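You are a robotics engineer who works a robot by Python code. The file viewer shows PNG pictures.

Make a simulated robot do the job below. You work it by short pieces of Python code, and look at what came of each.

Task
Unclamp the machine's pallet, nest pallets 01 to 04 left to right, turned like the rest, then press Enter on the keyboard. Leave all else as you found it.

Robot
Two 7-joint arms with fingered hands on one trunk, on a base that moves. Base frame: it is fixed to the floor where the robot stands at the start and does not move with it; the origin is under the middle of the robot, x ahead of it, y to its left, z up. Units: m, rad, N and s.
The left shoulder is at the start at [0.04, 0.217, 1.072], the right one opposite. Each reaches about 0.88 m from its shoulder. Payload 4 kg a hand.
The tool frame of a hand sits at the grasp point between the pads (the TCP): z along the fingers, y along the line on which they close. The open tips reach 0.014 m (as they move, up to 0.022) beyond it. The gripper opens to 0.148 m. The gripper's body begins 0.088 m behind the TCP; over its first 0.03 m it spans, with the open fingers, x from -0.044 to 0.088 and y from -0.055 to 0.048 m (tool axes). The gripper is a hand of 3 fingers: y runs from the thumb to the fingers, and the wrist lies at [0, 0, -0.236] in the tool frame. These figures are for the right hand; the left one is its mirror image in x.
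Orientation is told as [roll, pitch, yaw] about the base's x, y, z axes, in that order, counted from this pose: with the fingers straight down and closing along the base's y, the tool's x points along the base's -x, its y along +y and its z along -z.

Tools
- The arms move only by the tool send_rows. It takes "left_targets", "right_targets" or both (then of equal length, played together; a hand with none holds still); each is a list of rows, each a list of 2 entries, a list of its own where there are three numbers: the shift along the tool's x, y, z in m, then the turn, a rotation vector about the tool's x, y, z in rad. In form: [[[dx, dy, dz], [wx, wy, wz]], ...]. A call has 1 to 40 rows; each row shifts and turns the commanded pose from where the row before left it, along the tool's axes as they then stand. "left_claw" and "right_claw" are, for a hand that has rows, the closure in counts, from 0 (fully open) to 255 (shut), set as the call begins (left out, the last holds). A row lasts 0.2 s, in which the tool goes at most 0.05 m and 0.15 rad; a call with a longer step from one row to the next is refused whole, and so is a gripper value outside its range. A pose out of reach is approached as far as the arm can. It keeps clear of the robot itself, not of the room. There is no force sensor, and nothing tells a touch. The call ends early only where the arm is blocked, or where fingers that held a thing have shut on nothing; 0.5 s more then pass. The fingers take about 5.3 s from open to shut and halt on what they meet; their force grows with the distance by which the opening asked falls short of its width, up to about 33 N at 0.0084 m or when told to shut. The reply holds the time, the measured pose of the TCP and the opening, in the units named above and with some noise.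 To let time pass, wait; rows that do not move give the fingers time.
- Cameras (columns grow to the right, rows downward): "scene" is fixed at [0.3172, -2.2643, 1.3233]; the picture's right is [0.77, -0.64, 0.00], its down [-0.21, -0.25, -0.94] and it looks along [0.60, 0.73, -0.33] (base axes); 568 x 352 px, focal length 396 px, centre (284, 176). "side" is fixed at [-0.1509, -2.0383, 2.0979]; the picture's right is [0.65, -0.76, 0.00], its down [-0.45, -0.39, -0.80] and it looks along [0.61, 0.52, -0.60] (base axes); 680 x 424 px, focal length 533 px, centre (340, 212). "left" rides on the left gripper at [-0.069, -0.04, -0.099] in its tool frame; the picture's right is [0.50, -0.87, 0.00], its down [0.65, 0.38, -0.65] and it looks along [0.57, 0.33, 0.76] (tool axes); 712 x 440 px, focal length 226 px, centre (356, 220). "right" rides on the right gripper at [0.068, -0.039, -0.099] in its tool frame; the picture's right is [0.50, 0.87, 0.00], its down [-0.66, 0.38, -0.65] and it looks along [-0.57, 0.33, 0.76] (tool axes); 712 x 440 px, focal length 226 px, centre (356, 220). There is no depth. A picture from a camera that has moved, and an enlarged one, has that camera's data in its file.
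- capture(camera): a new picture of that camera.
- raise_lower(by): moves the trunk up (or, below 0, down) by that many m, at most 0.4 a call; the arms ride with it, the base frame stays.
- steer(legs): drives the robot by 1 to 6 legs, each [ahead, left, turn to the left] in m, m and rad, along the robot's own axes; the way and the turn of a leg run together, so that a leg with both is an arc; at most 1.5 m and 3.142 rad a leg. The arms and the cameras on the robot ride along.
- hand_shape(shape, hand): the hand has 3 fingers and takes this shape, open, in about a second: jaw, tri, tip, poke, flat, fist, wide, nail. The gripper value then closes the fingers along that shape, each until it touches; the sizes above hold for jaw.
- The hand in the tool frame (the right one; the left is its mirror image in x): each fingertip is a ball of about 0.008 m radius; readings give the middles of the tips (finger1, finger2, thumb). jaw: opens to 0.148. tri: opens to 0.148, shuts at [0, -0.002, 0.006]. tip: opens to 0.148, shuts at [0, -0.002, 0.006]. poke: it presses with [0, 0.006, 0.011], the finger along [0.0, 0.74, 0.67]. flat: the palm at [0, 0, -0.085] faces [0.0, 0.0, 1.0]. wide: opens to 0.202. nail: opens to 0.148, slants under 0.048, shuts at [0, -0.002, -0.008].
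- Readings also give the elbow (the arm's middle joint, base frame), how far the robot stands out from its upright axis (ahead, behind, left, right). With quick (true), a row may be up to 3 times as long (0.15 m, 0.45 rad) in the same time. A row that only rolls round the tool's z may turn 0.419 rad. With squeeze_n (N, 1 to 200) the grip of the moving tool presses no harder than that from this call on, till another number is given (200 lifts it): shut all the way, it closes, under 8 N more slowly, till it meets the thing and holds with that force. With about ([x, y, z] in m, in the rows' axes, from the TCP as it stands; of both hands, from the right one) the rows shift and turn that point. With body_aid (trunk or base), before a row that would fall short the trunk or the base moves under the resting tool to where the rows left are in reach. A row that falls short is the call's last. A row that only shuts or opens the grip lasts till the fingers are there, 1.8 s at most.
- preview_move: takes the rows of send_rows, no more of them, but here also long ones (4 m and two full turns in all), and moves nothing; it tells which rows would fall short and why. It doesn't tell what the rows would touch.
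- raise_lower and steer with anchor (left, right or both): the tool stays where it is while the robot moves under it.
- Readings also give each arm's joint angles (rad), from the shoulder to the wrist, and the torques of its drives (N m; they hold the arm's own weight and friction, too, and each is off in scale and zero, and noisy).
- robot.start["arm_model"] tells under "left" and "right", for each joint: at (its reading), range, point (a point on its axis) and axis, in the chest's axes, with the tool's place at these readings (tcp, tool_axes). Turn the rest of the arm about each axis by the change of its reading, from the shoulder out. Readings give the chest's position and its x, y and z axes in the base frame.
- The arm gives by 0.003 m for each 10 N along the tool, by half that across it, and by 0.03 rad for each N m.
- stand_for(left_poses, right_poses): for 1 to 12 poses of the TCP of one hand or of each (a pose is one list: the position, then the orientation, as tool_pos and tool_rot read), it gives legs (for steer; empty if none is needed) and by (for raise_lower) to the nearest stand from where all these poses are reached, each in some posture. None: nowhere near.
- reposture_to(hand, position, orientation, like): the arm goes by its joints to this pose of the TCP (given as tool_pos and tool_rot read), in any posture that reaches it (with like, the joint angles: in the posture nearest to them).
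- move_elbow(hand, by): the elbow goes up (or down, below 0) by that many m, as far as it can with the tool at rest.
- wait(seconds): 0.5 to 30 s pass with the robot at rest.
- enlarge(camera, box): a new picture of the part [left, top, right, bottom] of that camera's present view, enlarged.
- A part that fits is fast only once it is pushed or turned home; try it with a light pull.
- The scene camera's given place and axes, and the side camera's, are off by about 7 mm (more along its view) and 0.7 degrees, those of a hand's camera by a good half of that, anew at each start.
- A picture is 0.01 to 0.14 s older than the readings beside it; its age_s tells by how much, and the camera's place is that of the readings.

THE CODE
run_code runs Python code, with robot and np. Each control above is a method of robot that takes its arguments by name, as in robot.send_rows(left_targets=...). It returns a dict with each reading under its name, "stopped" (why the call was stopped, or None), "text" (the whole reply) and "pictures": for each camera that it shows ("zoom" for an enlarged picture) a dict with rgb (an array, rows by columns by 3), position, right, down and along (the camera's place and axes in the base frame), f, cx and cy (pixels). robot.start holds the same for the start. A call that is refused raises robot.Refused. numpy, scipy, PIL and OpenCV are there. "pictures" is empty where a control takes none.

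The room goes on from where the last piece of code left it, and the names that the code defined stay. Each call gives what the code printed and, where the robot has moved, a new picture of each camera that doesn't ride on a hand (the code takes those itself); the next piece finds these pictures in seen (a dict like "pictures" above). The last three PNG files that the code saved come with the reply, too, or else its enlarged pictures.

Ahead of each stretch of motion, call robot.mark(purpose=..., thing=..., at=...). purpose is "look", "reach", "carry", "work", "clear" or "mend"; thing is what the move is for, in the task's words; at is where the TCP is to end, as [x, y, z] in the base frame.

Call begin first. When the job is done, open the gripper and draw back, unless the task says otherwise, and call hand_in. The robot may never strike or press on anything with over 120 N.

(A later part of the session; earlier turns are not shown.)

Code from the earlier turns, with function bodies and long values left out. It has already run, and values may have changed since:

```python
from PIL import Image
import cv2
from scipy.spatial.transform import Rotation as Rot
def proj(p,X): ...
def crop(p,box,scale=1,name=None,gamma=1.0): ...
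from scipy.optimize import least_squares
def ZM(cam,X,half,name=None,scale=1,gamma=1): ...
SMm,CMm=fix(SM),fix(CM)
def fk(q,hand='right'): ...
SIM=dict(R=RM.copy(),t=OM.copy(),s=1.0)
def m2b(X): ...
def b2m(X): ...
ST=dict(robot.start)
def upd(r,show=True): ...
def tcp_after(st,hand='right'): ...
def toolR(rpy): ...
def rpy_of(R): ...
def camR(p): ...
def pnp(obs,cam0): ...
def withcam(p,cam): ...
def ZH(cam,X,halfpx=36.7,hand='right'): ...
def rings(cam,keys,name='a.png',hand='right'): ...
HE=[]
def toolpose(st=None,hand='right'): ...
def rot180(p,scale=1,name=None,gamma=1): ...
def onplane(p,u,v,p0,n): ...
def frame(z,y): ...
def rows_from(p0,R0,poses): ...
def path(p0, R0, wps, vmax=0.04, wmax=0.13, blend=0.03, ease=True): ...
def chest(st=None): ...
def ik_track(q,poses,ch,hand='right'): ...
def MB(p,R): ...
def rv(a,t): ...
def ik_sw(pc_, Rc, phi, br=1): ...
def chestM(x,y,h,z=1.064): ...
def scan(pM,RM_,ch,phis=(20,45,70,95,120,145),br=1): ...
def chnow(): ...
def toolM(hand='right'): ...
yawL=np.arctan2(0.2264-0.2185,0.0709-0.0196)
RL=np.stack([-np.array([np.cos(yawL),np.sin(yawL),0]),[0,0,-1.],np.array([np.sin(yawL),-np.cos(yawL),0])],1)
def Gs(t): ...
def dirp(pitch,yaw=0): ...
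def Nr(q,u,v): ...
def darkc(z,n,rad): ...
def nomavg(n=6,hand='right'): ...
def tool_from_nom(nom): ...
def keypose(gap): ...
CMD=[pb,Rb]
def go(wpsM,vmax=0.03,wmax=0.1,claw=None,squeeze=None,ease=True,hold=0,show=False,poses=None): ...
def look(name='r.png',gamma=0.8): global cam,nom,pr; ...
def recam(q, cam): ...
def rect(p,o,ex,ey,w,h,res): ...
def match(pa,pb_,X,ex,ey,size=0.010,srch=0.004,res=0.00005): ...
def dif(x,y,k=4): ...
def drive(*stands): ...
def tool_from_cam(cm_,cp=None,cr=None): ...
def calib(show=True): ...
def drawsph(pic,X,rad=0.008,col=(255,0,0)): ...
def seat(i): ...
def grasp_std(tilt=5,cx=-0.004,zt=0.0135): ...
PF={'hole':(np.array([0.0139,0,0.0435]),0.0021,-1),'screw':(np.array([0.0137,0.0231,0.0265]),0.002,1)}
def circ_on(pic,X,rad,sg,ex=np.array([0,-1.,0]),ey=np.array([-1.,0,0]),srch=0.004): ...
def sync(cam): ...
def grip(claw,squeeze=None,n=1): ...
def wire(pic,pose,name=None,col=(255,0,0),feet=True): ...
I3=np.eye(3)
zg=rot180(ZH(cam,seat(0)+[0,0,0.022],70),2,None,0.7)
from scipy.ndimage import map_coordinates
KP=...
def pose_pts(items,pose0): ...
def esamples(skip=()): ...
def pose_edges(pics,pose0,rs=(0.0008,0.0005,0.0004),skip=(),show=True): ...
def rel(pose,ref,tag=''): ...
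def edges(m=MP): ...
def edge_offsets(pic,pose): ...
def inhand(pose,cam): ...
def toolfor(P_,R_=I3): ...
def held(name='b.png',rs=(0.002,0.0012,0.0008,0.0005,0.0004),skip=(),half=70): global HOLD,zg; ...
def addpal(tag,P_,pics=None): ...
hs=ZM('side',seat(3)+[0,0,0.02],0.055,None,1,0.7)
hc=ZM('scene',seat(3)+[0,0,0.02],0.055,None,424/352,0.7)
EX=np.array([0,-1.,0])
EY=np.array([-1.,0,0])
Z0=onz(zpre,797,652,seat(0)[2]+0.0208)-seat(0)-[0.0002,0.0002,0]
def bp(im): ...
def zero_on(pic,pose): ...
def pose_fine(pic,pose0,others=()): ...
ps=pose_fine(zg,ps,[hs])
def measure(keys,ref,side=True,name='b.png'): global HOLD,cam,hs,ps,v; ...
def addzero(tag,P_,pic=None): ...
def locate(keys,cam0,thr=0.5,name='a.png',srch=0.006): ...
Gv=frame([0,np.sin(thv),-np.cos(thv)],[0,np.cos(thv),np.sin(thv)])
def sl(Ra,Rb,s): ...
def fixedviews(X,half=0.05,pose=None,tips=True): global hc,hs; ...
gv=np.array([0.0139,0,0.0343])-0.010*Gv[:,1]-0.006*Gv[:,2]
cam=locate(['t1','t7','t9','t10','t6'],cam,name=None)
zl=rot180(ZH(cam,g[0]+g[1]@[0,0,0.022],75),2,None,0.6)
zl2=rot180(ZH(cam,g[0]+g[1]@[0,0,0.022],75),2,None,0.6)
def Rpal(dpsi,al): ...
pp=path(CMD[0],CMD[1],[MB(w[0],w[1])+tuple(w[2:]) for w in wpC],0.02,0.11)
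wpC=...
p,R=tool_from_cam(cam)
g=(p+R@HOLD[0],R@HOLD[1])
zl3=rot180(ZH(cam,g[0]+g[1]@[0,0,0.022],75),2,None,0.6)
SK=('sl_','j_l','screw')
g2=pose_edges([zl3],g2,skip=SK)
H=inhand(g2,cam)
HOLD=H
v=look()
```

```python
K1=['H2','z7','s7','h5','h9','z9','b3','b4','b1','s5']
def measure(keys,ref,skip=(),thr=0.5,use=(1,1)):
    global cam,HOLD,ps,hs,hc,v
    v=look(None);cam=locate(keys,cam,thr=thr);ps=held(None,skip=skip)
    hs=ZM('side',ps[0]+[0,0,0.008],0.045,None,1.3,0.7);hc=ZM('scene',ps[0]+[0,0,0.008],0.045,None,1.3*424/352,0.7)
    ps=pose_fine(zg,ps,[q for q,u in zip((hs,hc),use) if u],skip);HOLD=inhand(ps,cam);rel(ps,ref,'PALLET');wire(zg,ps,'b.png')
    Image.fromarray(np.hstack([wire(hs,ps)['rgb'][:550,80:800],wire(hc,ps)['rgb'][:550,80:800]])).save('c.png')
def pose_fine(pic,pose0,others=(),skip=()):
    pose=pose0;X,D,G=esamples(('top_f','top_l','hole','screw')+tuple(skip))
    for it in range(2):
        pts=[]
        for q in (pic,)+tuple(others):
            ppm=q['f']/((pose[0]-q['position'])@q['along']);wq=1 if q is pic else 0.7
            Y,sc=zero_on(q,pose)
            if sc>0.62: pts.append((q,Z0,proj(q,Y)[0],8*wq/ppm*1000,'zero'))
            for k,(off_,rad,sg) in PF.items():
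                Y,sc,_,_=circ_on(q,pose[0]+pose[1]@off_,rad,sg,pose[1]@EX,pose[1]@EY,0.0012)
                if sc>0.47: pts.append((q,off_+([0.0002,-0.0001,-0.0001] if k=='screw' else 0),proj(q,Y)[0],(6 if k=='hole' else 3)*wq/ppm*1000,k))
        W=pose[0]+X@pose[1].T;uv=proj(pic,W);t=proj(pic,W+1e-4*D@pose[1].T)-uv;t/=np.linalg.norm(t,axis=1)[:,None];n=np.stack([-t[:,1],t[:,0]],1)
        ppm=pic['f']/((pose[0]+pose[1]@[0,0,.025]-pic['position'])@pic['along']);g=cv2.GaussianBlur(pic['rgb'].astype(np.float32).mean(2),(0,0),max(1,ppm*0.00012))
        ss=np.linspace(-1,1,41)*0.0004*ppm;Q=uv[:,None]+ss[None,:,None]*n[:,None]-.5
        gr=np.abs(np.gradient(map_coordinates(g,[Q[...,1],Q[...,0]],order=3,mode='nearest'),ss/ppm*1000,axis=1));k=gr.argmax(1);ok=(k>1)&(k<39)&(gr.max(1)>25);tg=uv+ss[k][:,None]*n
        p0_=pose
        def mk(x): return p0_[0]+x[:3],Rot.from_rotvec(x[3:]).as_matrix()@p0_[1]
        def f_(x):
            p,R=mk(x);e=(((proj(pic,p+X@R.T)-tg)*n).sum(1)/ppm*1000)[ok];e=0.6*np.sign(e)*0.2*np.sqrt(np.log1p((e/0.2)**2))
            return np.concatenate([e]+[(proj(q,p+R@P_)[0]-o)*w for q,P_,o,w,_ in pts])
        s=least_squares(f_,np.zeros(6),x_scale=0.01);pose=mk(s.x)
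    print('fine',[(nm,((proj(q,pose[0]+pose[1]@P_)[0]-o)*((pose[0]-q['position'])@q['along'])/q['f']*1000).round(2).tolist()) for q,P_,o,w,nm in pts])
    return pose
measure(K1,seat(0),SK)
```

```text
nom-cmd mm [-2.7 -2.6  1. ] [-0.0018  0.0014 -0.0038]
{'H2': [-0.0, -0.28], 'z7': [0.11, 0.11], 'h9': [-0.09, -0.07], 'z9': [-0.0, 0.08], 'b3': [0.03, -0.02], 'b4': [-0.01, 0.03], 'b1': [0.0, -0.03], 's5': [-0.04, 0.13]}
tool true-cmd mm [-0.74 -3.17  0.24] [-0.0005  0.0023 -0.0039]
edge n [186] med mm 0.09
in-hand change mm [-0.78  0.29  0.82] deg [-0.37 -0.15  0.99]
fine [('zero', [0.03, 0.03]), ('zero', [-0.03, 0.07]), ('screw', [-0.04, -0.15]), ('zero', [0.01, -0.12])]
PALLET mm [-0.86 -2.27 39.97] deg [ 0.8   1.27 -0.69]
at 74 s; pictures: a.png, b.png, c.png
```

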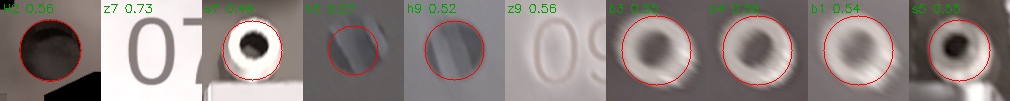

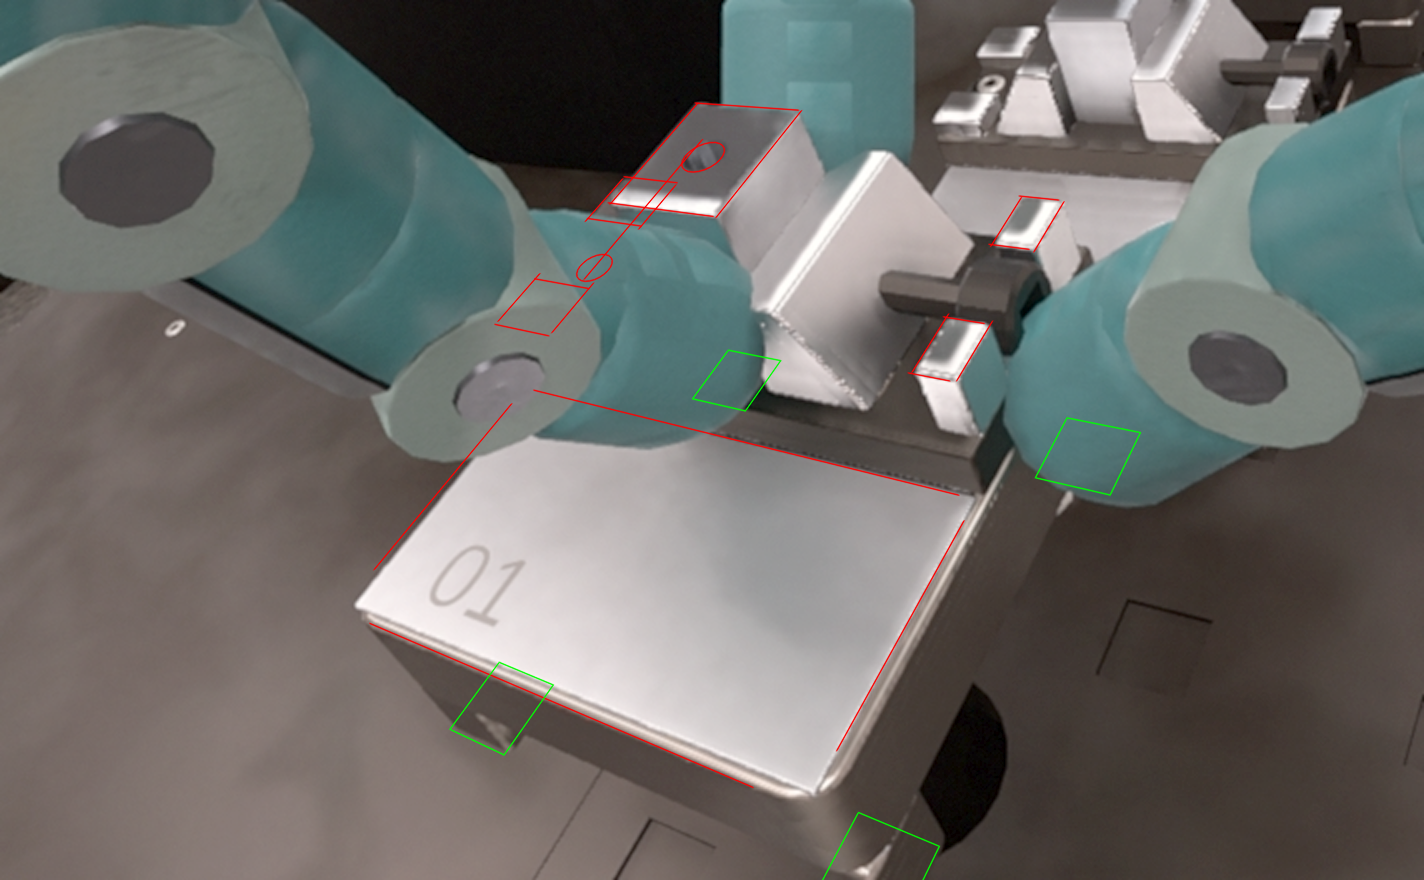

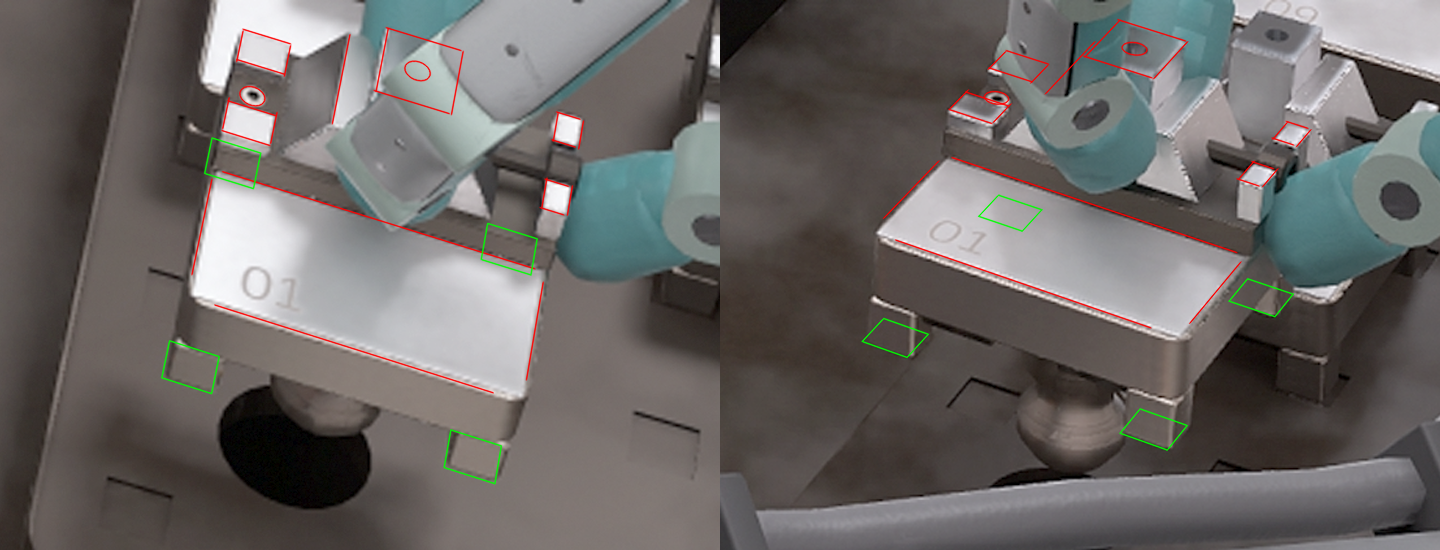

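```python
def shrink(ps,k=0.5):
    rv_=Rot.from_matrix(ps[1]).as_rotvec()*[k,k,1];R=Rot.from_rotvec(rv_).as_matrix();c_=np.array([-0.005,0.005,0.024])
    return ps[0]+ps[1]@c_-R@c_,R
HOLD=inhand(shrink(ps,0.3),cam);sync(cam)
r=go([toolfor(seat(0)+[0,0,0.030]),toolfor(seat(0)+[0,0,0.003])],vmax=0.006)
measure(K1,seat(0),SK)
```

```text
rows 9 t 76.6 stopped None err mm [-0.4  1.5 -0.7] rot [-0.0013  0.0075 -0.0024] q [1.084, 0.545, -0.712, 1.368, 2.187, -2.272, -0.101] gap 0.0258 tips [[0.0123, 0.0076, 0.0063], [-0.0127, 0.0078, 0.0066], [-0.0002, -0.0254, 0.0055]] tq [20.3, 3.42, 5.46, 4.34, 0.69, 0.63, 0.07]
nom-cmd mm [-1.1  2.   0.7] [ 0.0008  0.0063 -0.0036]
{'H2': [-0.01, -0.0]}
tool true-cmd mm [-1.53  0.47  0.82] [ 0.0005  0.0064 -0.0037]
edge n [183] med mm 0.074
in-hand change mm [-0.37 -0.3   0.58] deg [-0.04  0.34  0.46]
fine [('zero', [0.2, 0.21]), ('zero', [0.05, 0.14]), ('screw', [-0.03, -0.05]), ('zero', [-0.31, -0.69])]
PALLET mm [-2.21  0.35  3.74] deg [ 0.24  1.29 -0.05]
at 77 s; pictures: scene, side, a.png, b.png, c.png
```

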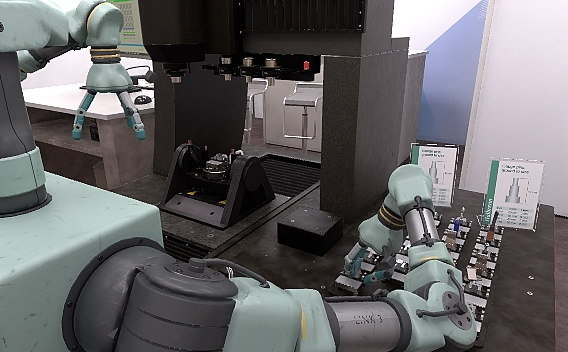

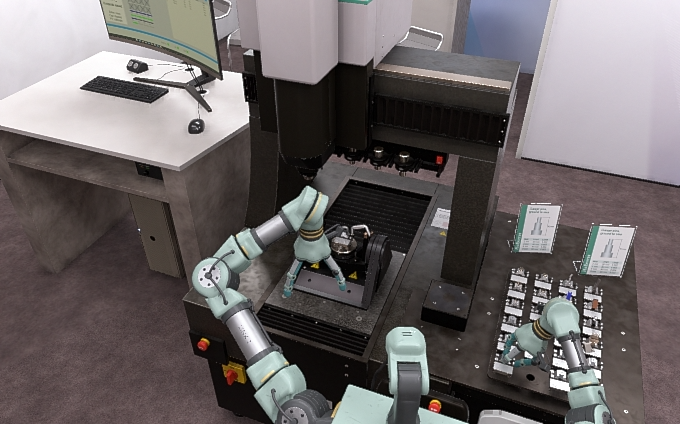

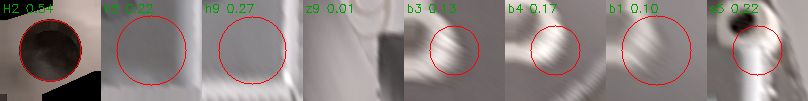

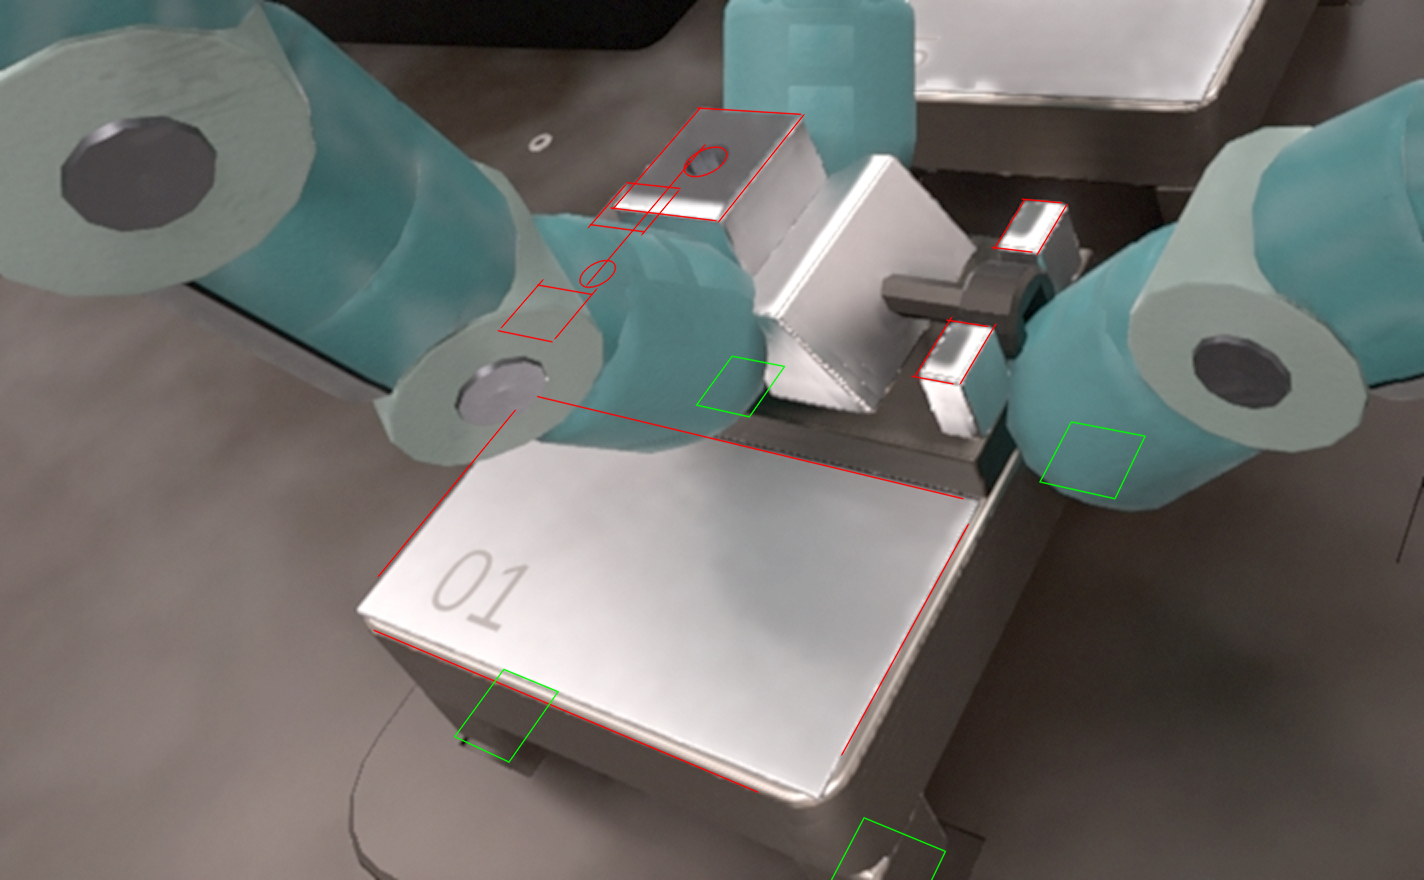

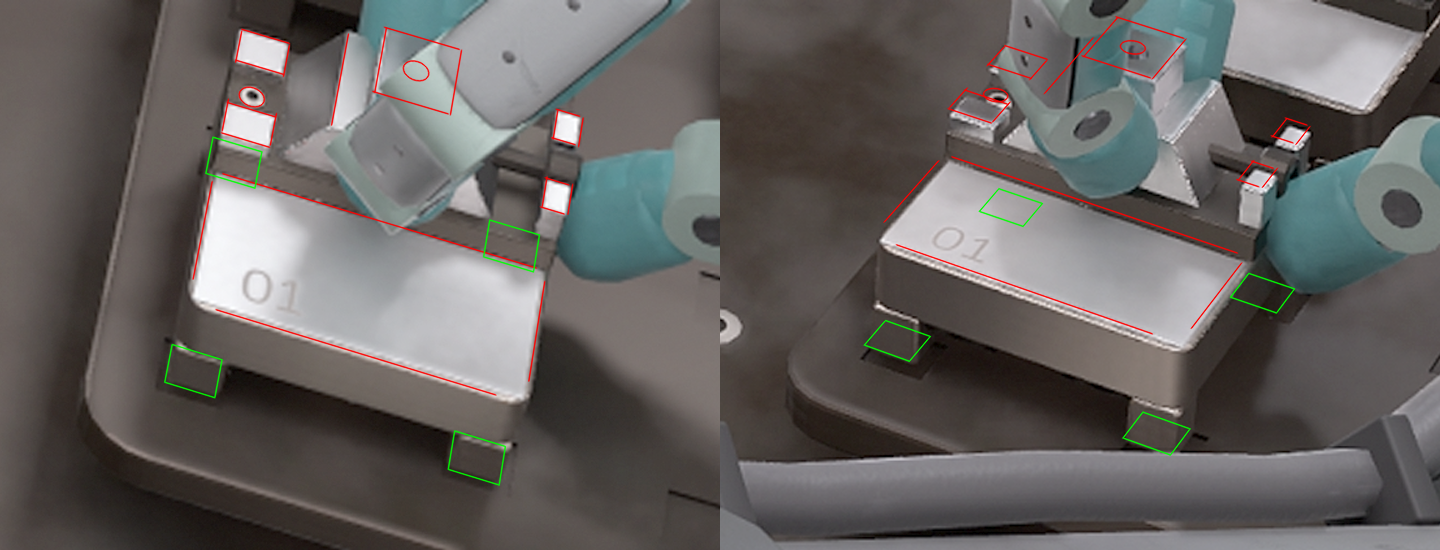

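```python
K1=['t6','t1','h5','h9','b3','b4','b1','s5','z6','s9']
measure(K1,seat(0),SK)
SKF=('b_','hole')
pf=pose_edges([hs,hc],ps,skip=SKF);rel(pf,seat(0),'fixed only')
def sub(M_,X,half=0.06,k=2):
    u,v_=proj(M_,X)[0];h_=half*M_['f']/((X-M_['position'])@M_['along']);return crop(M_,[u-h_,v_-h_,u+h_,v_+h_],k,None,0.7)
rel(pose_edges([sub(SMm,seat(0)),sub(CMm,seat(0))],(seat(0),I3),skip=SKF),seat(0),'ref')
```

```text
nom-cmd mm [-1.1  2.   0.7] [ 0.0008  0.0063 -0.0036]
{'t6': [0.01, 0.01], 'b3': [0.02, 0.02], 'b4': [-0.07, -0.03], 'b1': [0.03, -0.0]}
tool true-cmd mm [-0.29  0.34 -0.79] [ 0.0012  0.0067 -0.0036]
edge n [184] med mm 0.082
in-hand change mm [-0.55  0.07  0.5 ] deg [ 0.09 -0.86  0.15]
fine [('zero', [0.03, 0.07]), ('zero', [-0.09, 0.04]), ('screw', [-0.13, -0.03]), ('zero', [0.1, -0.18]), ('screw', [0.05, -0.13])]
PALLET mm [-1.03  0.48  2.09] deg [ 0.47  1.54 -0.12]
edge n [246, 202] med mm 0.081
fixed only mm [0.53 0.66 0.92] deg [ 0.66 -0.3   0.11]
edge n [239, 222] med mm 0.074
ref mm [ 1.36  0.05 -0.58] deg [-0.78 -2.13 -0.73]
at 77 s; pictures: a.png, b.png, c.png
```

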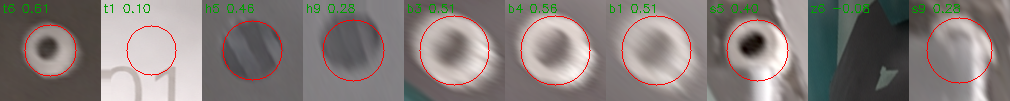

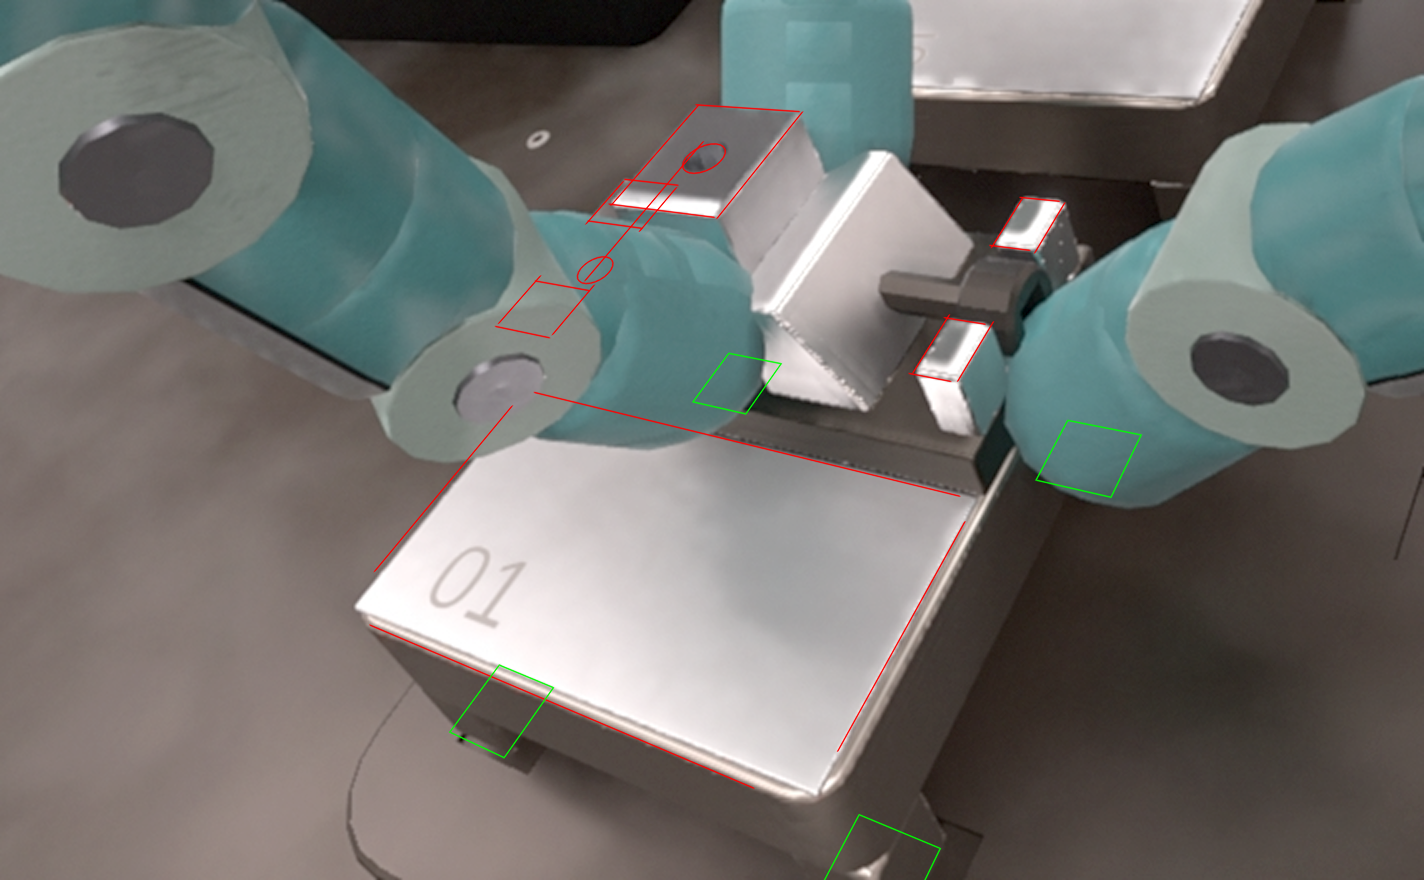

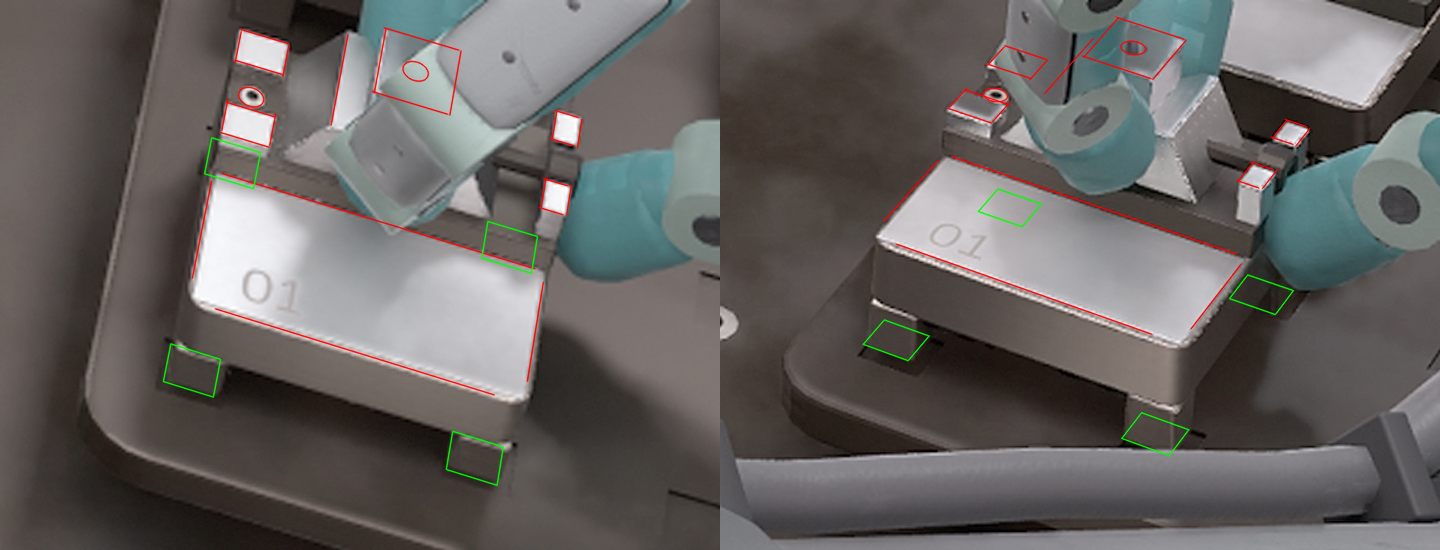

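```python
HOLD=inhand(shrink(ps,0.4),cam);sync(cam);HE.pop()
r=go([toolfor(seat(0)+[0,0,-0.0006])],vmax=0.0012,wmax=0.02)
r=grip(255,4)
measure(K1,seat(0),SK,thr=0.47)
```

```text
rows 5 t 77.7 stopped None err mm [-1.3  0.5  0.8] rot [-0.0022 -0.0024  0.0062] q [1.079, 0.545, -0.707, 1.375, 2.173, -2.272, -0.115] gap 0.0258 tips [[0.0123, 0.0076, 0.0063], [-0.0127, 0.0078, 0.0066], [0.0001, -0.0243, 0.005]] tq [18.18, 2.41, 4.97, 3.81, 0.42, 0.54, 0.07]
rows 1 t 78.5 stopped None err mm [-1.4  0.6  0.7] rot [-0.0052 -0.0025  0.0073] q [1.079, 0.545, -0.707, 1.375, 2.171, -2.271, -0.113] gap 0.0265 tips [[0.013, 0.008, 0.0053], [-0.0131, 0.0078, 0.0045], [-0.0004, -0.0257, 0.0061]] tq [18.24, 2.0, 4.84, 3.6, 0.64, 0.5, 0.0]
nom-cmd mm [-1.6  0.3  2.2] [-0.0044 -0.0028  0.005 ]
{'t6': [-0.03, 0.02], 'h5': [0.01, 0.02], 'h9': [-0.01, -0.06], 'b3': [0.06, -0.05], 'b4': [-0.04, 0.08]}
tool true-cmd mm [ 0.06 -0.79  1.07] [-0.0031 -0.0023  0.0054]
edge n [187] med mm 0.045
in-hand change mm [-0.41 -0.32  0.66] deg [ 0.36 -0.33  0.13]
fine [('zero', [0.02, 0.02]), ('zero', [-0.04, 0.07]), ('screw', [-0.09, -0.03]), ('zero', [0.03, -0.1]), ('screw', [0.0, -0.07])]
PALLET mm [-0.14 -1.03  0.11] deg [-0.01  0.28  0.52]
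at 78 s; pictures: scene, side, a.png, b.png, c.png
```

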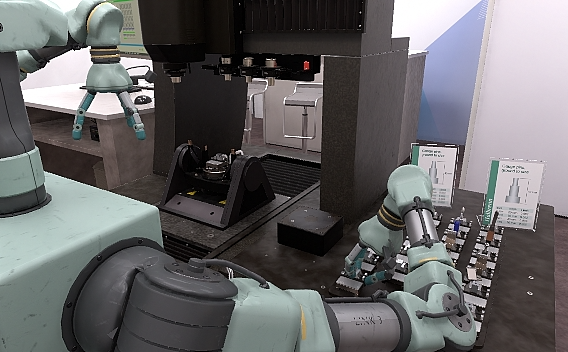

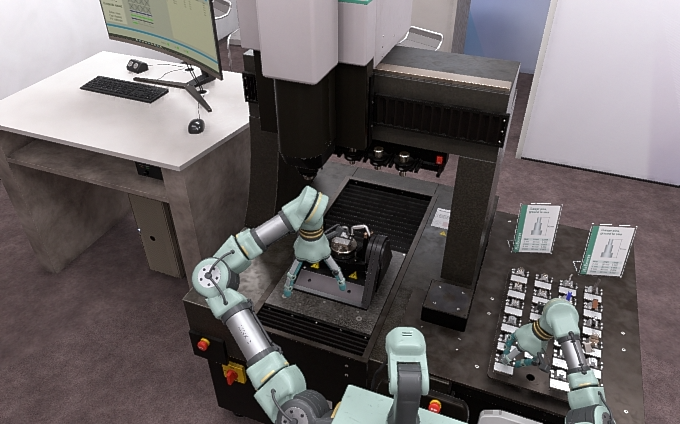

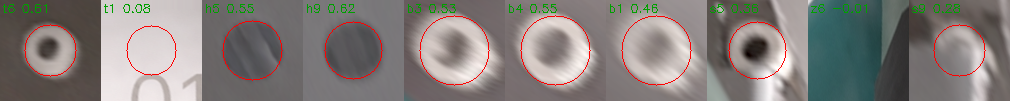

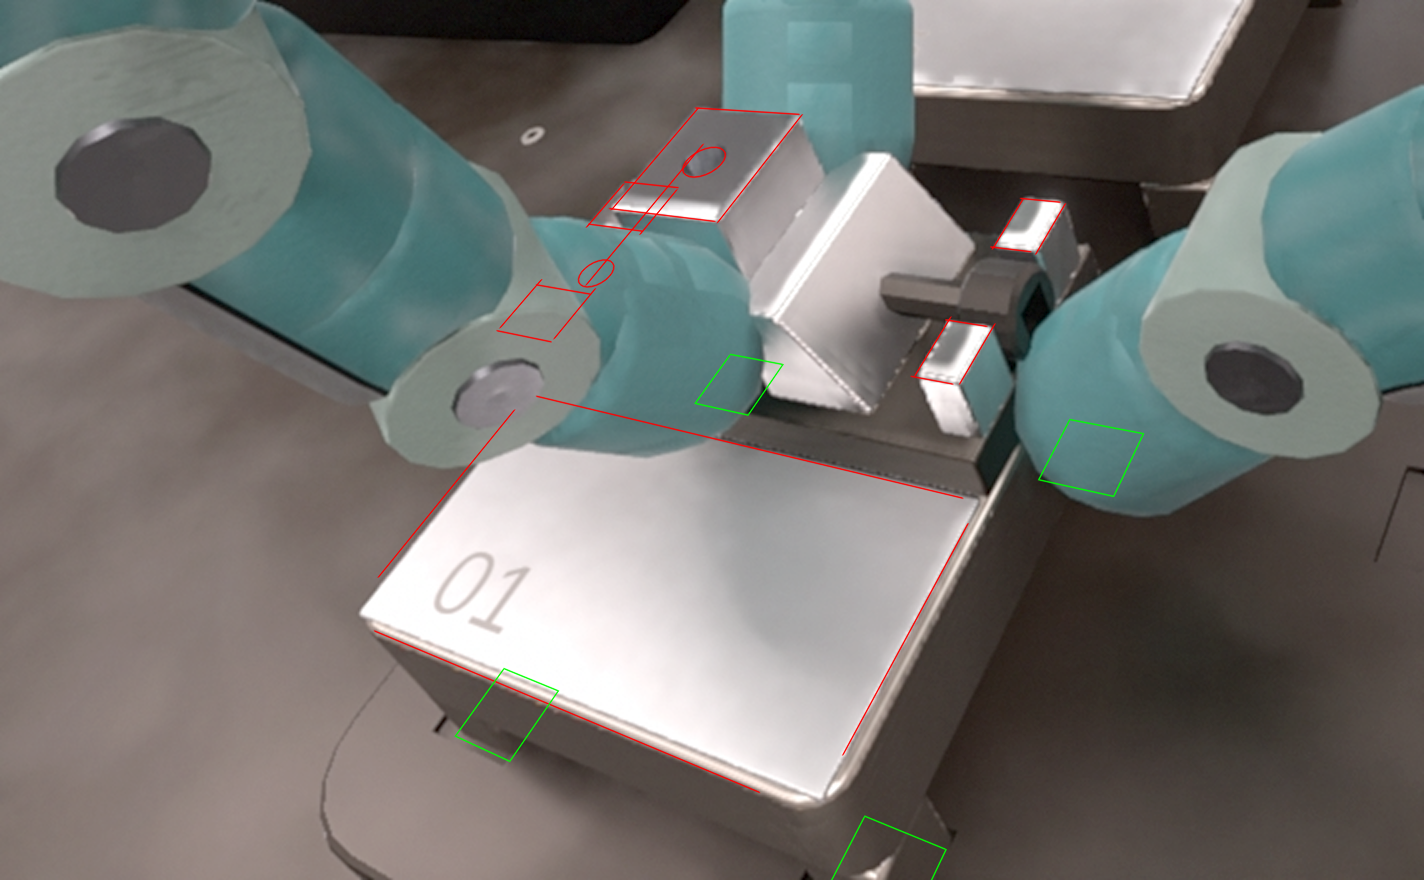

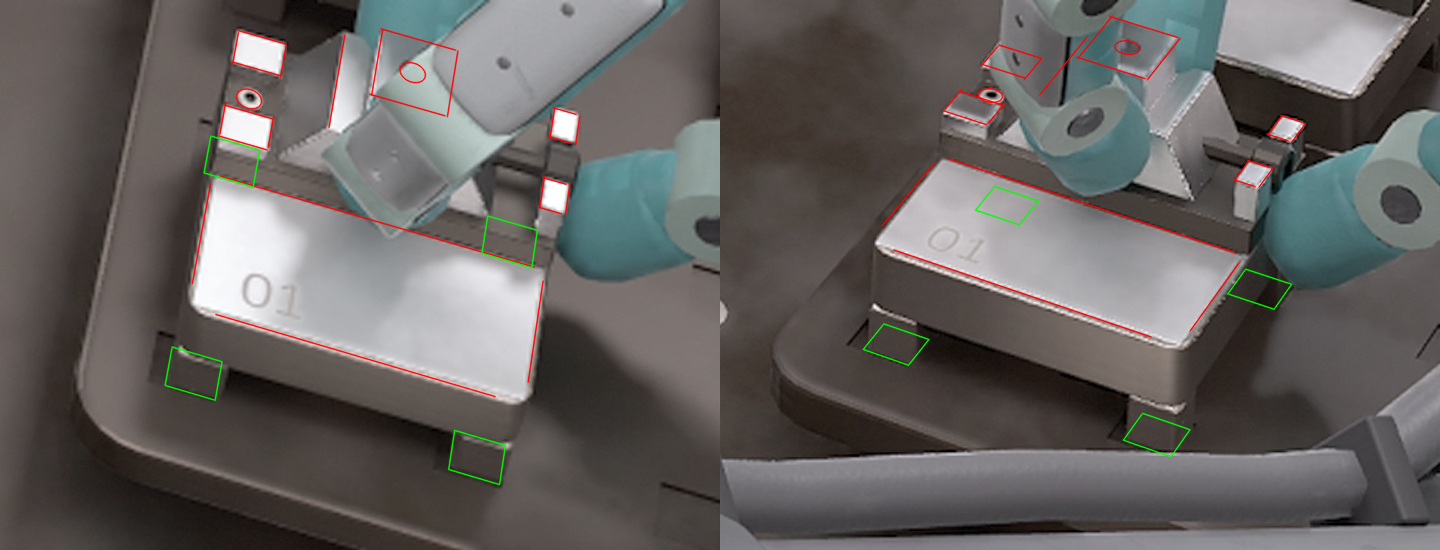

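```python
def cmdM(): return b2m(CMD[0]),SIM['R'].T@CMD[1]
pc_,Rc_=cmdM()
r=go([(pc_+[0,0.0012,0],Rc_)],ease=False)
robot.mark(purpose='clear',thing='pallet 01',at=m2b(pc_-0.045*Rc_[:,2]).tolist())
r=grip(172,4)
measure(K1,seat(0),SK,thr=0.47)
```

```text
rows 1 t 79.0 stopped None err mm [-1.5 -0.2  0.6] rot [-0.0052 -0.0004  0.0033] q [1.079, 0.545, -0.707, 1.375, 2.171, -2.271, -0.113] gap 0.0277 tips [[0.013, 0.008, 0.0053], [-0.0131, 0.0078, 0.0045], [-0.0001, -0.0273, 0.0059]] tq [17.21, 1.53, 4.26, 3.81, 0.63, 0.49, 0.06]
rows 1 t 80.3 stopped None err mm [-1.5  0.5  0.8] rot [-0.0002 -0.0074  0.0052] q [1.07, 0.545, -0.702, 1.384, 2.162, -2.264, -0.117] gap 0.0493 tips [[0.0276, 0.0155, 0.0057], [-0.0279, 0.0167, 0.0061], [0.0007, -0.0317, 0.0063]] tq [18.42, 3.22, 4.55, 3.45, 0.31, 0.22, -0.04]
nom-cmd mm [-2.1  1.8  0.9] [-0.0008 -0.01    0.006 ]
{'t6': [-0.01, 0.07], 'h5': [0.03, 0.0], 'h9': [-0.06, -0.06], 'b3': [0.05, -0.03], 'b4': [-0.03, 0.05], 'b1': [0.01, -0.03]}
tool true-cmd mm [-0.65  0.13 -0.09] [ 0.0011 -0.0084  0.0056]
edge n [211] med mm 0.077
in-hand change mm [-0.62 -0.78 -1.43] deg [-0.25  0.11 -0.31]
fine [('zero', [-0.01, -0.06]), ('hole', [-0.02, 0.09]), ('zero', [0.01, 0.09]), ('screw', [-0.08, -0.05]), ('zero', [0.05, -0.01])]
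PALLET mm [-0.27 -0.4   0.19] deg [0.07 0.11 0.76]
at 80 s; pictures: scene, side, a.png, b.png, c.png
```

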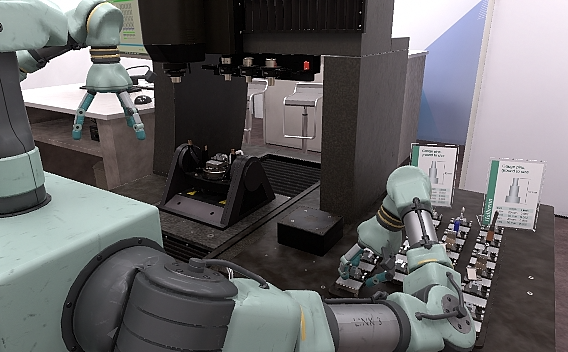

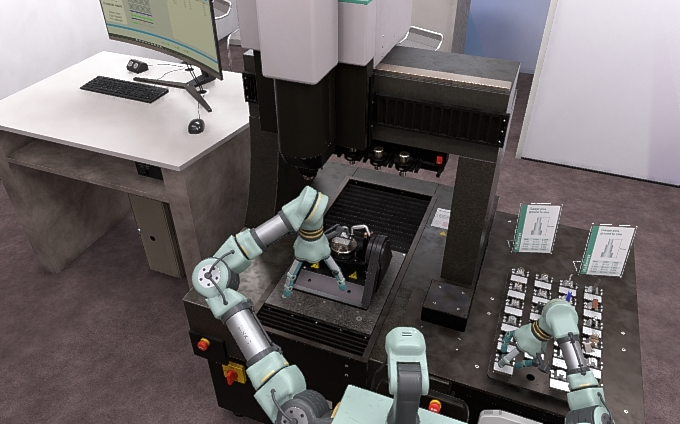

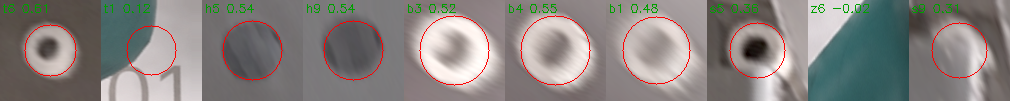

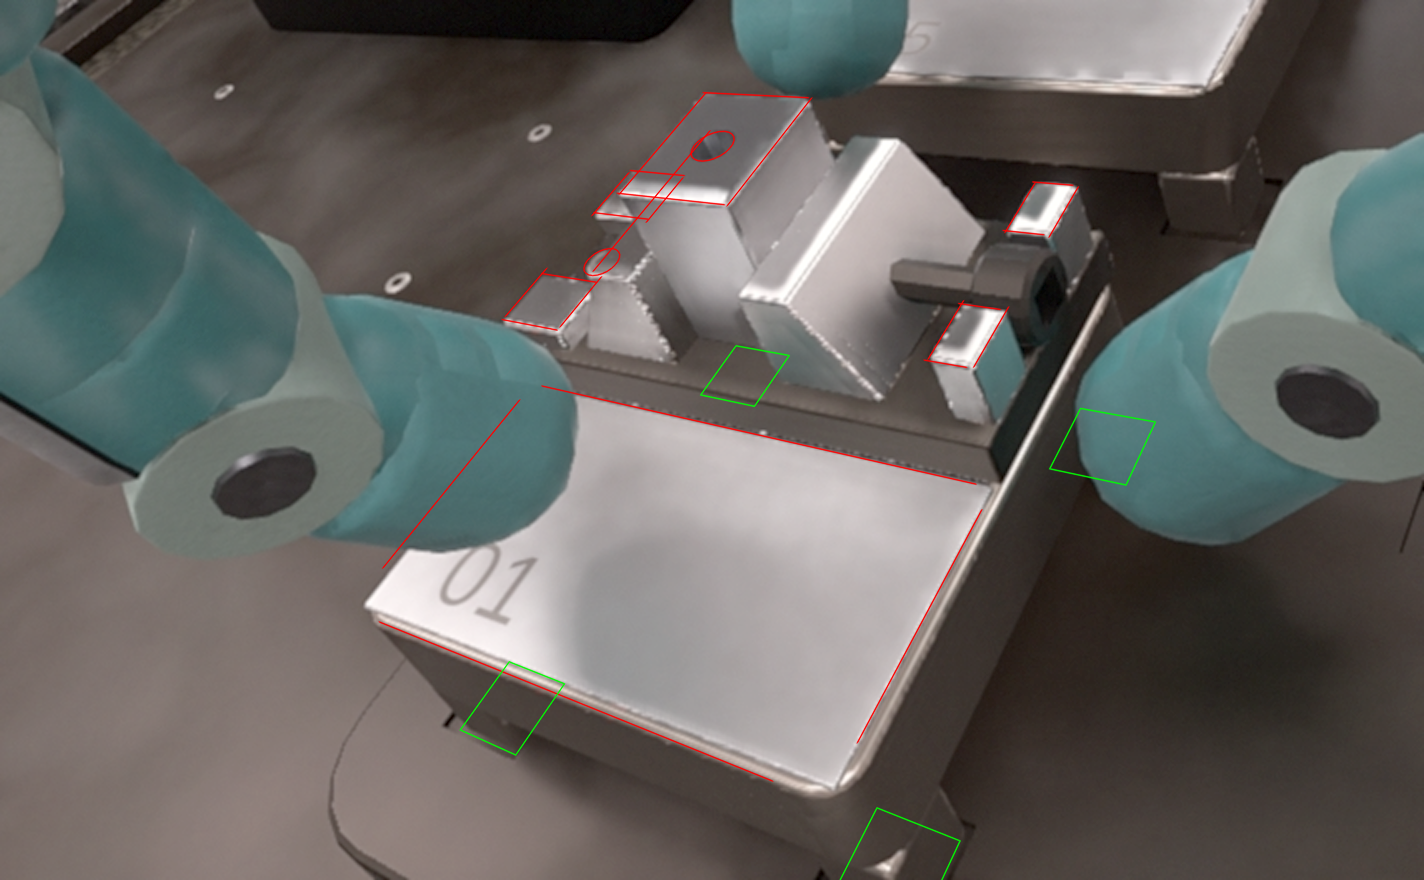

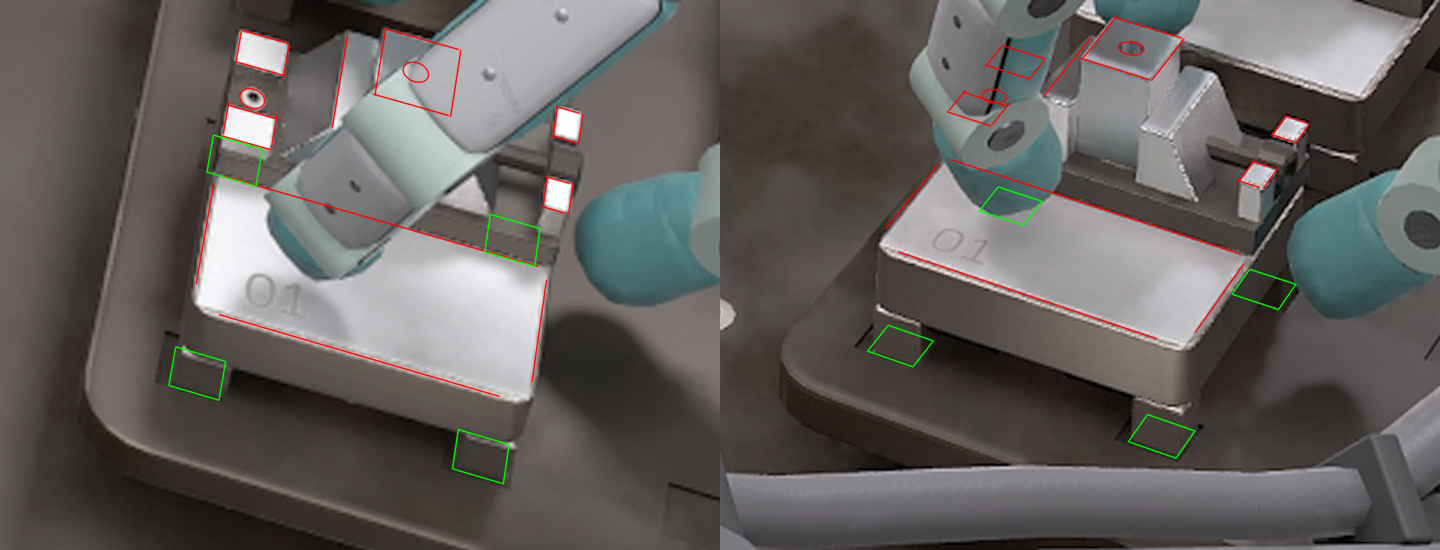

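```python
P01=ps;sync(cam)
pc_,Rc_=cmdM()
t2=np.radians(11.5);G2=frame([0,np.sin(t2),-np.cos(t2)],[0,np.cos(t2),np.sin(t2)])
g2v=np.array([0.0139,0,0.0345])-0.0085*G2[:,1]-0.006*G2[:,2]
P2=(seat(2)+[0.0012,0.0025,0],rv([0,0,1],np.radians(3)))
T2=(P2[0]+P2[1]@g2v,P2[1]@G2)
robot.mark(purpose='clear',thing='pallet 01',at=m2b(pc_-0.045*Rc_[:,2]).tolist())
r=go([(pc_-0.02*Rc_[:,2],Rc_,0.008),(pc_-0.04*Rc_[:,2]+[0,0,0.008],Rc_,0.015)])
robot.mark(purpose='reach',thing='pallet 02',at=m2b(T2[0]).tolist())
r=go([(np.array([0.02,-0.09,0.875]),sl(Rc_,T2[1],0.5)),(T2[0]+[0,0.008,0.05],T2[1]),(T2[0]+[0,-0.003,0.028],T2[1],0.012)],vmax=0.02)
v=look()
```

```text
rows 7 t 82.7 stopped None err mm [0.1 1.2 1.6] rot [-0.0013  0.001  -0.0004] q [1.183, 0.592, -0.759, 1.37, 2.292, -2.306, -0.068] gap 0.049 tips [[0.0276, 0.0155, 0.0057], [-0.0279, 0.0167, 0.0061], [0.0007, -0.0317, 0.0063]] tq [18.71, 2.14, 4.46, 2.92, 0.3, 0.26, 0.08]
rows 11 t 85.2 stopped None err mm [-1.9 -1.   0.4] rot [ 0.0005  0.0017 -0.0023] q [1.218, 0.747, -0.801, 1.236, 2.262, -2.429, -0.314] gap 0.049 tips [[0.0276, 0.0155, 0.0057], [-0.0279, 0.0167, 0.0061], [0.0007, -0.0317, 0.0063]] tq [17.22, 4.23, 4.99, 2.84, 0.15, 0.17, 0.03]
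nom-cmd mm [-1.6 -0.2  1.9] [-0.0014  0.0014 -0.0008]
at 85 s; pictures: scene, side, r.png
```

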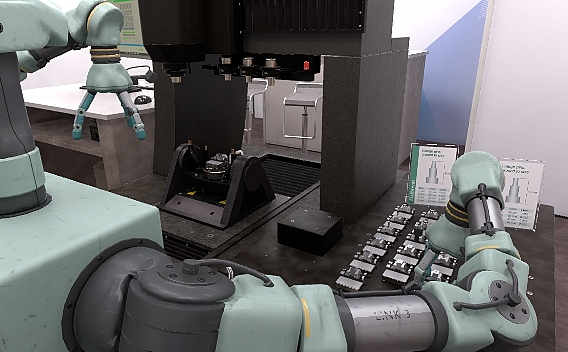

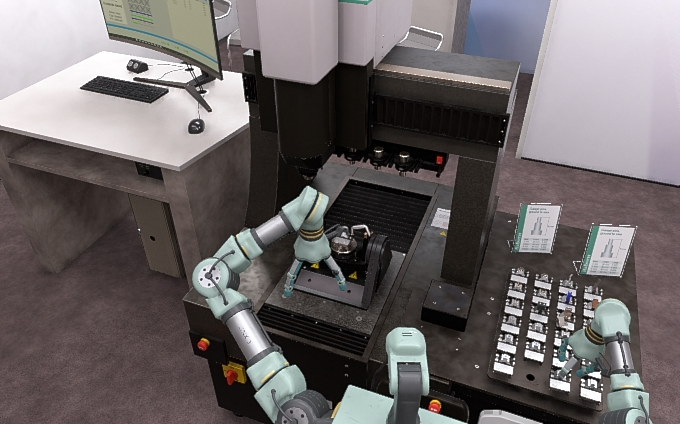

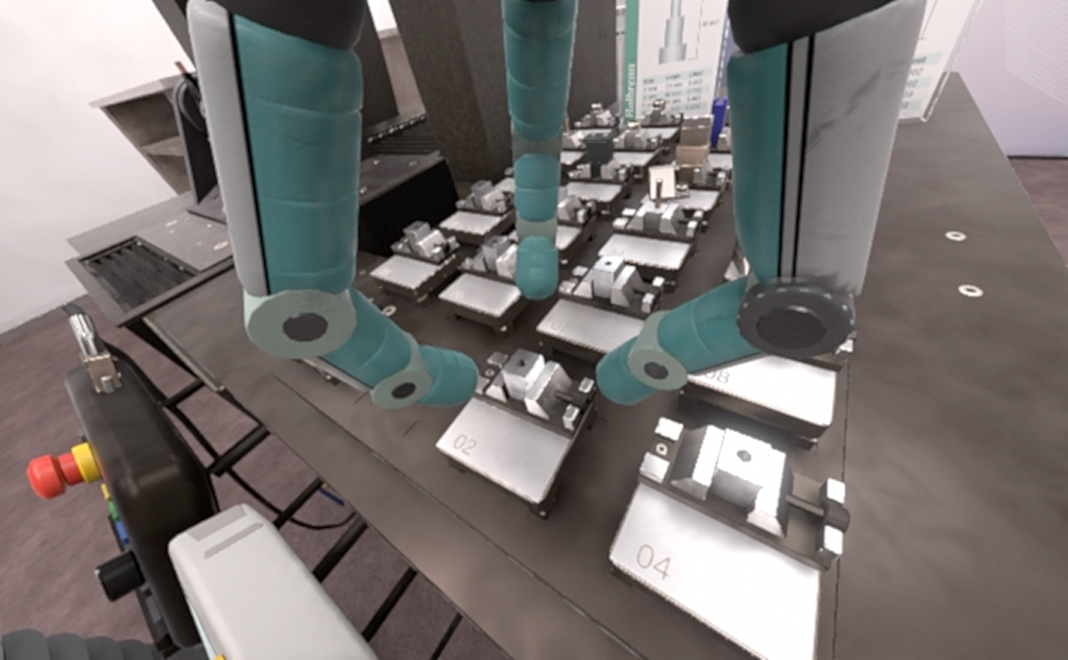

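```python
K3=['t4','t5','h4','z4','s4','h7','h5','b3','b4']
HOLD=inhand(P2,cam)
measure(K3,seat(2),('j_l',),use=(1,0))
f1s=ZM('side',seat(0)+[0,0,0.02],0.05,None,2,0.7);f1c=ZM('scene',seat(0)+[0,0,0.02],0.05,None,2.4,0.7)
addpal('1',seat(0),(f1s,f1c));addzero('1',seat(0),f1s)
```

```text
nom-cmd mm [-1.6 -0.2  1.9] [-0.0014  0.0014 -0.0008]
{'t4': [0.02, 0.01], 't5': [0.01, -0.01], 'h4': [0.02, -0.06], 'z4': [-0.1, -0.03], 's4': [0.05, 0.04], 'h7': [0.03, 0.04], 'b4': [-0.04, 0.02]}
tool true-cmd mm [ 0.56 -0.97  1.11] [ 0.0012  0.0013 -0.0015]
edge n [181] med mm 0.05
in-hand change mm [ 2.45 -1.04 -5.64] deg [ 2.41 -2.11  0.48]
fine [('zero', [0.0, -0.0])]
PALLET mm [-2.12 -8.57 14.19] deg [-8.63 -2.03 -0.77]
1 hole [-0.53  0.02  0.68] [0.32 0.32] 0.63 0.48
1 screw [-0.04 -0.33 -0.22] [0.06 0.06] 0.54 0.54
1 [ 0.05 -0.6   0.  ] 0.95
at 85 s; pictures: a.png, b.png, c.png
```

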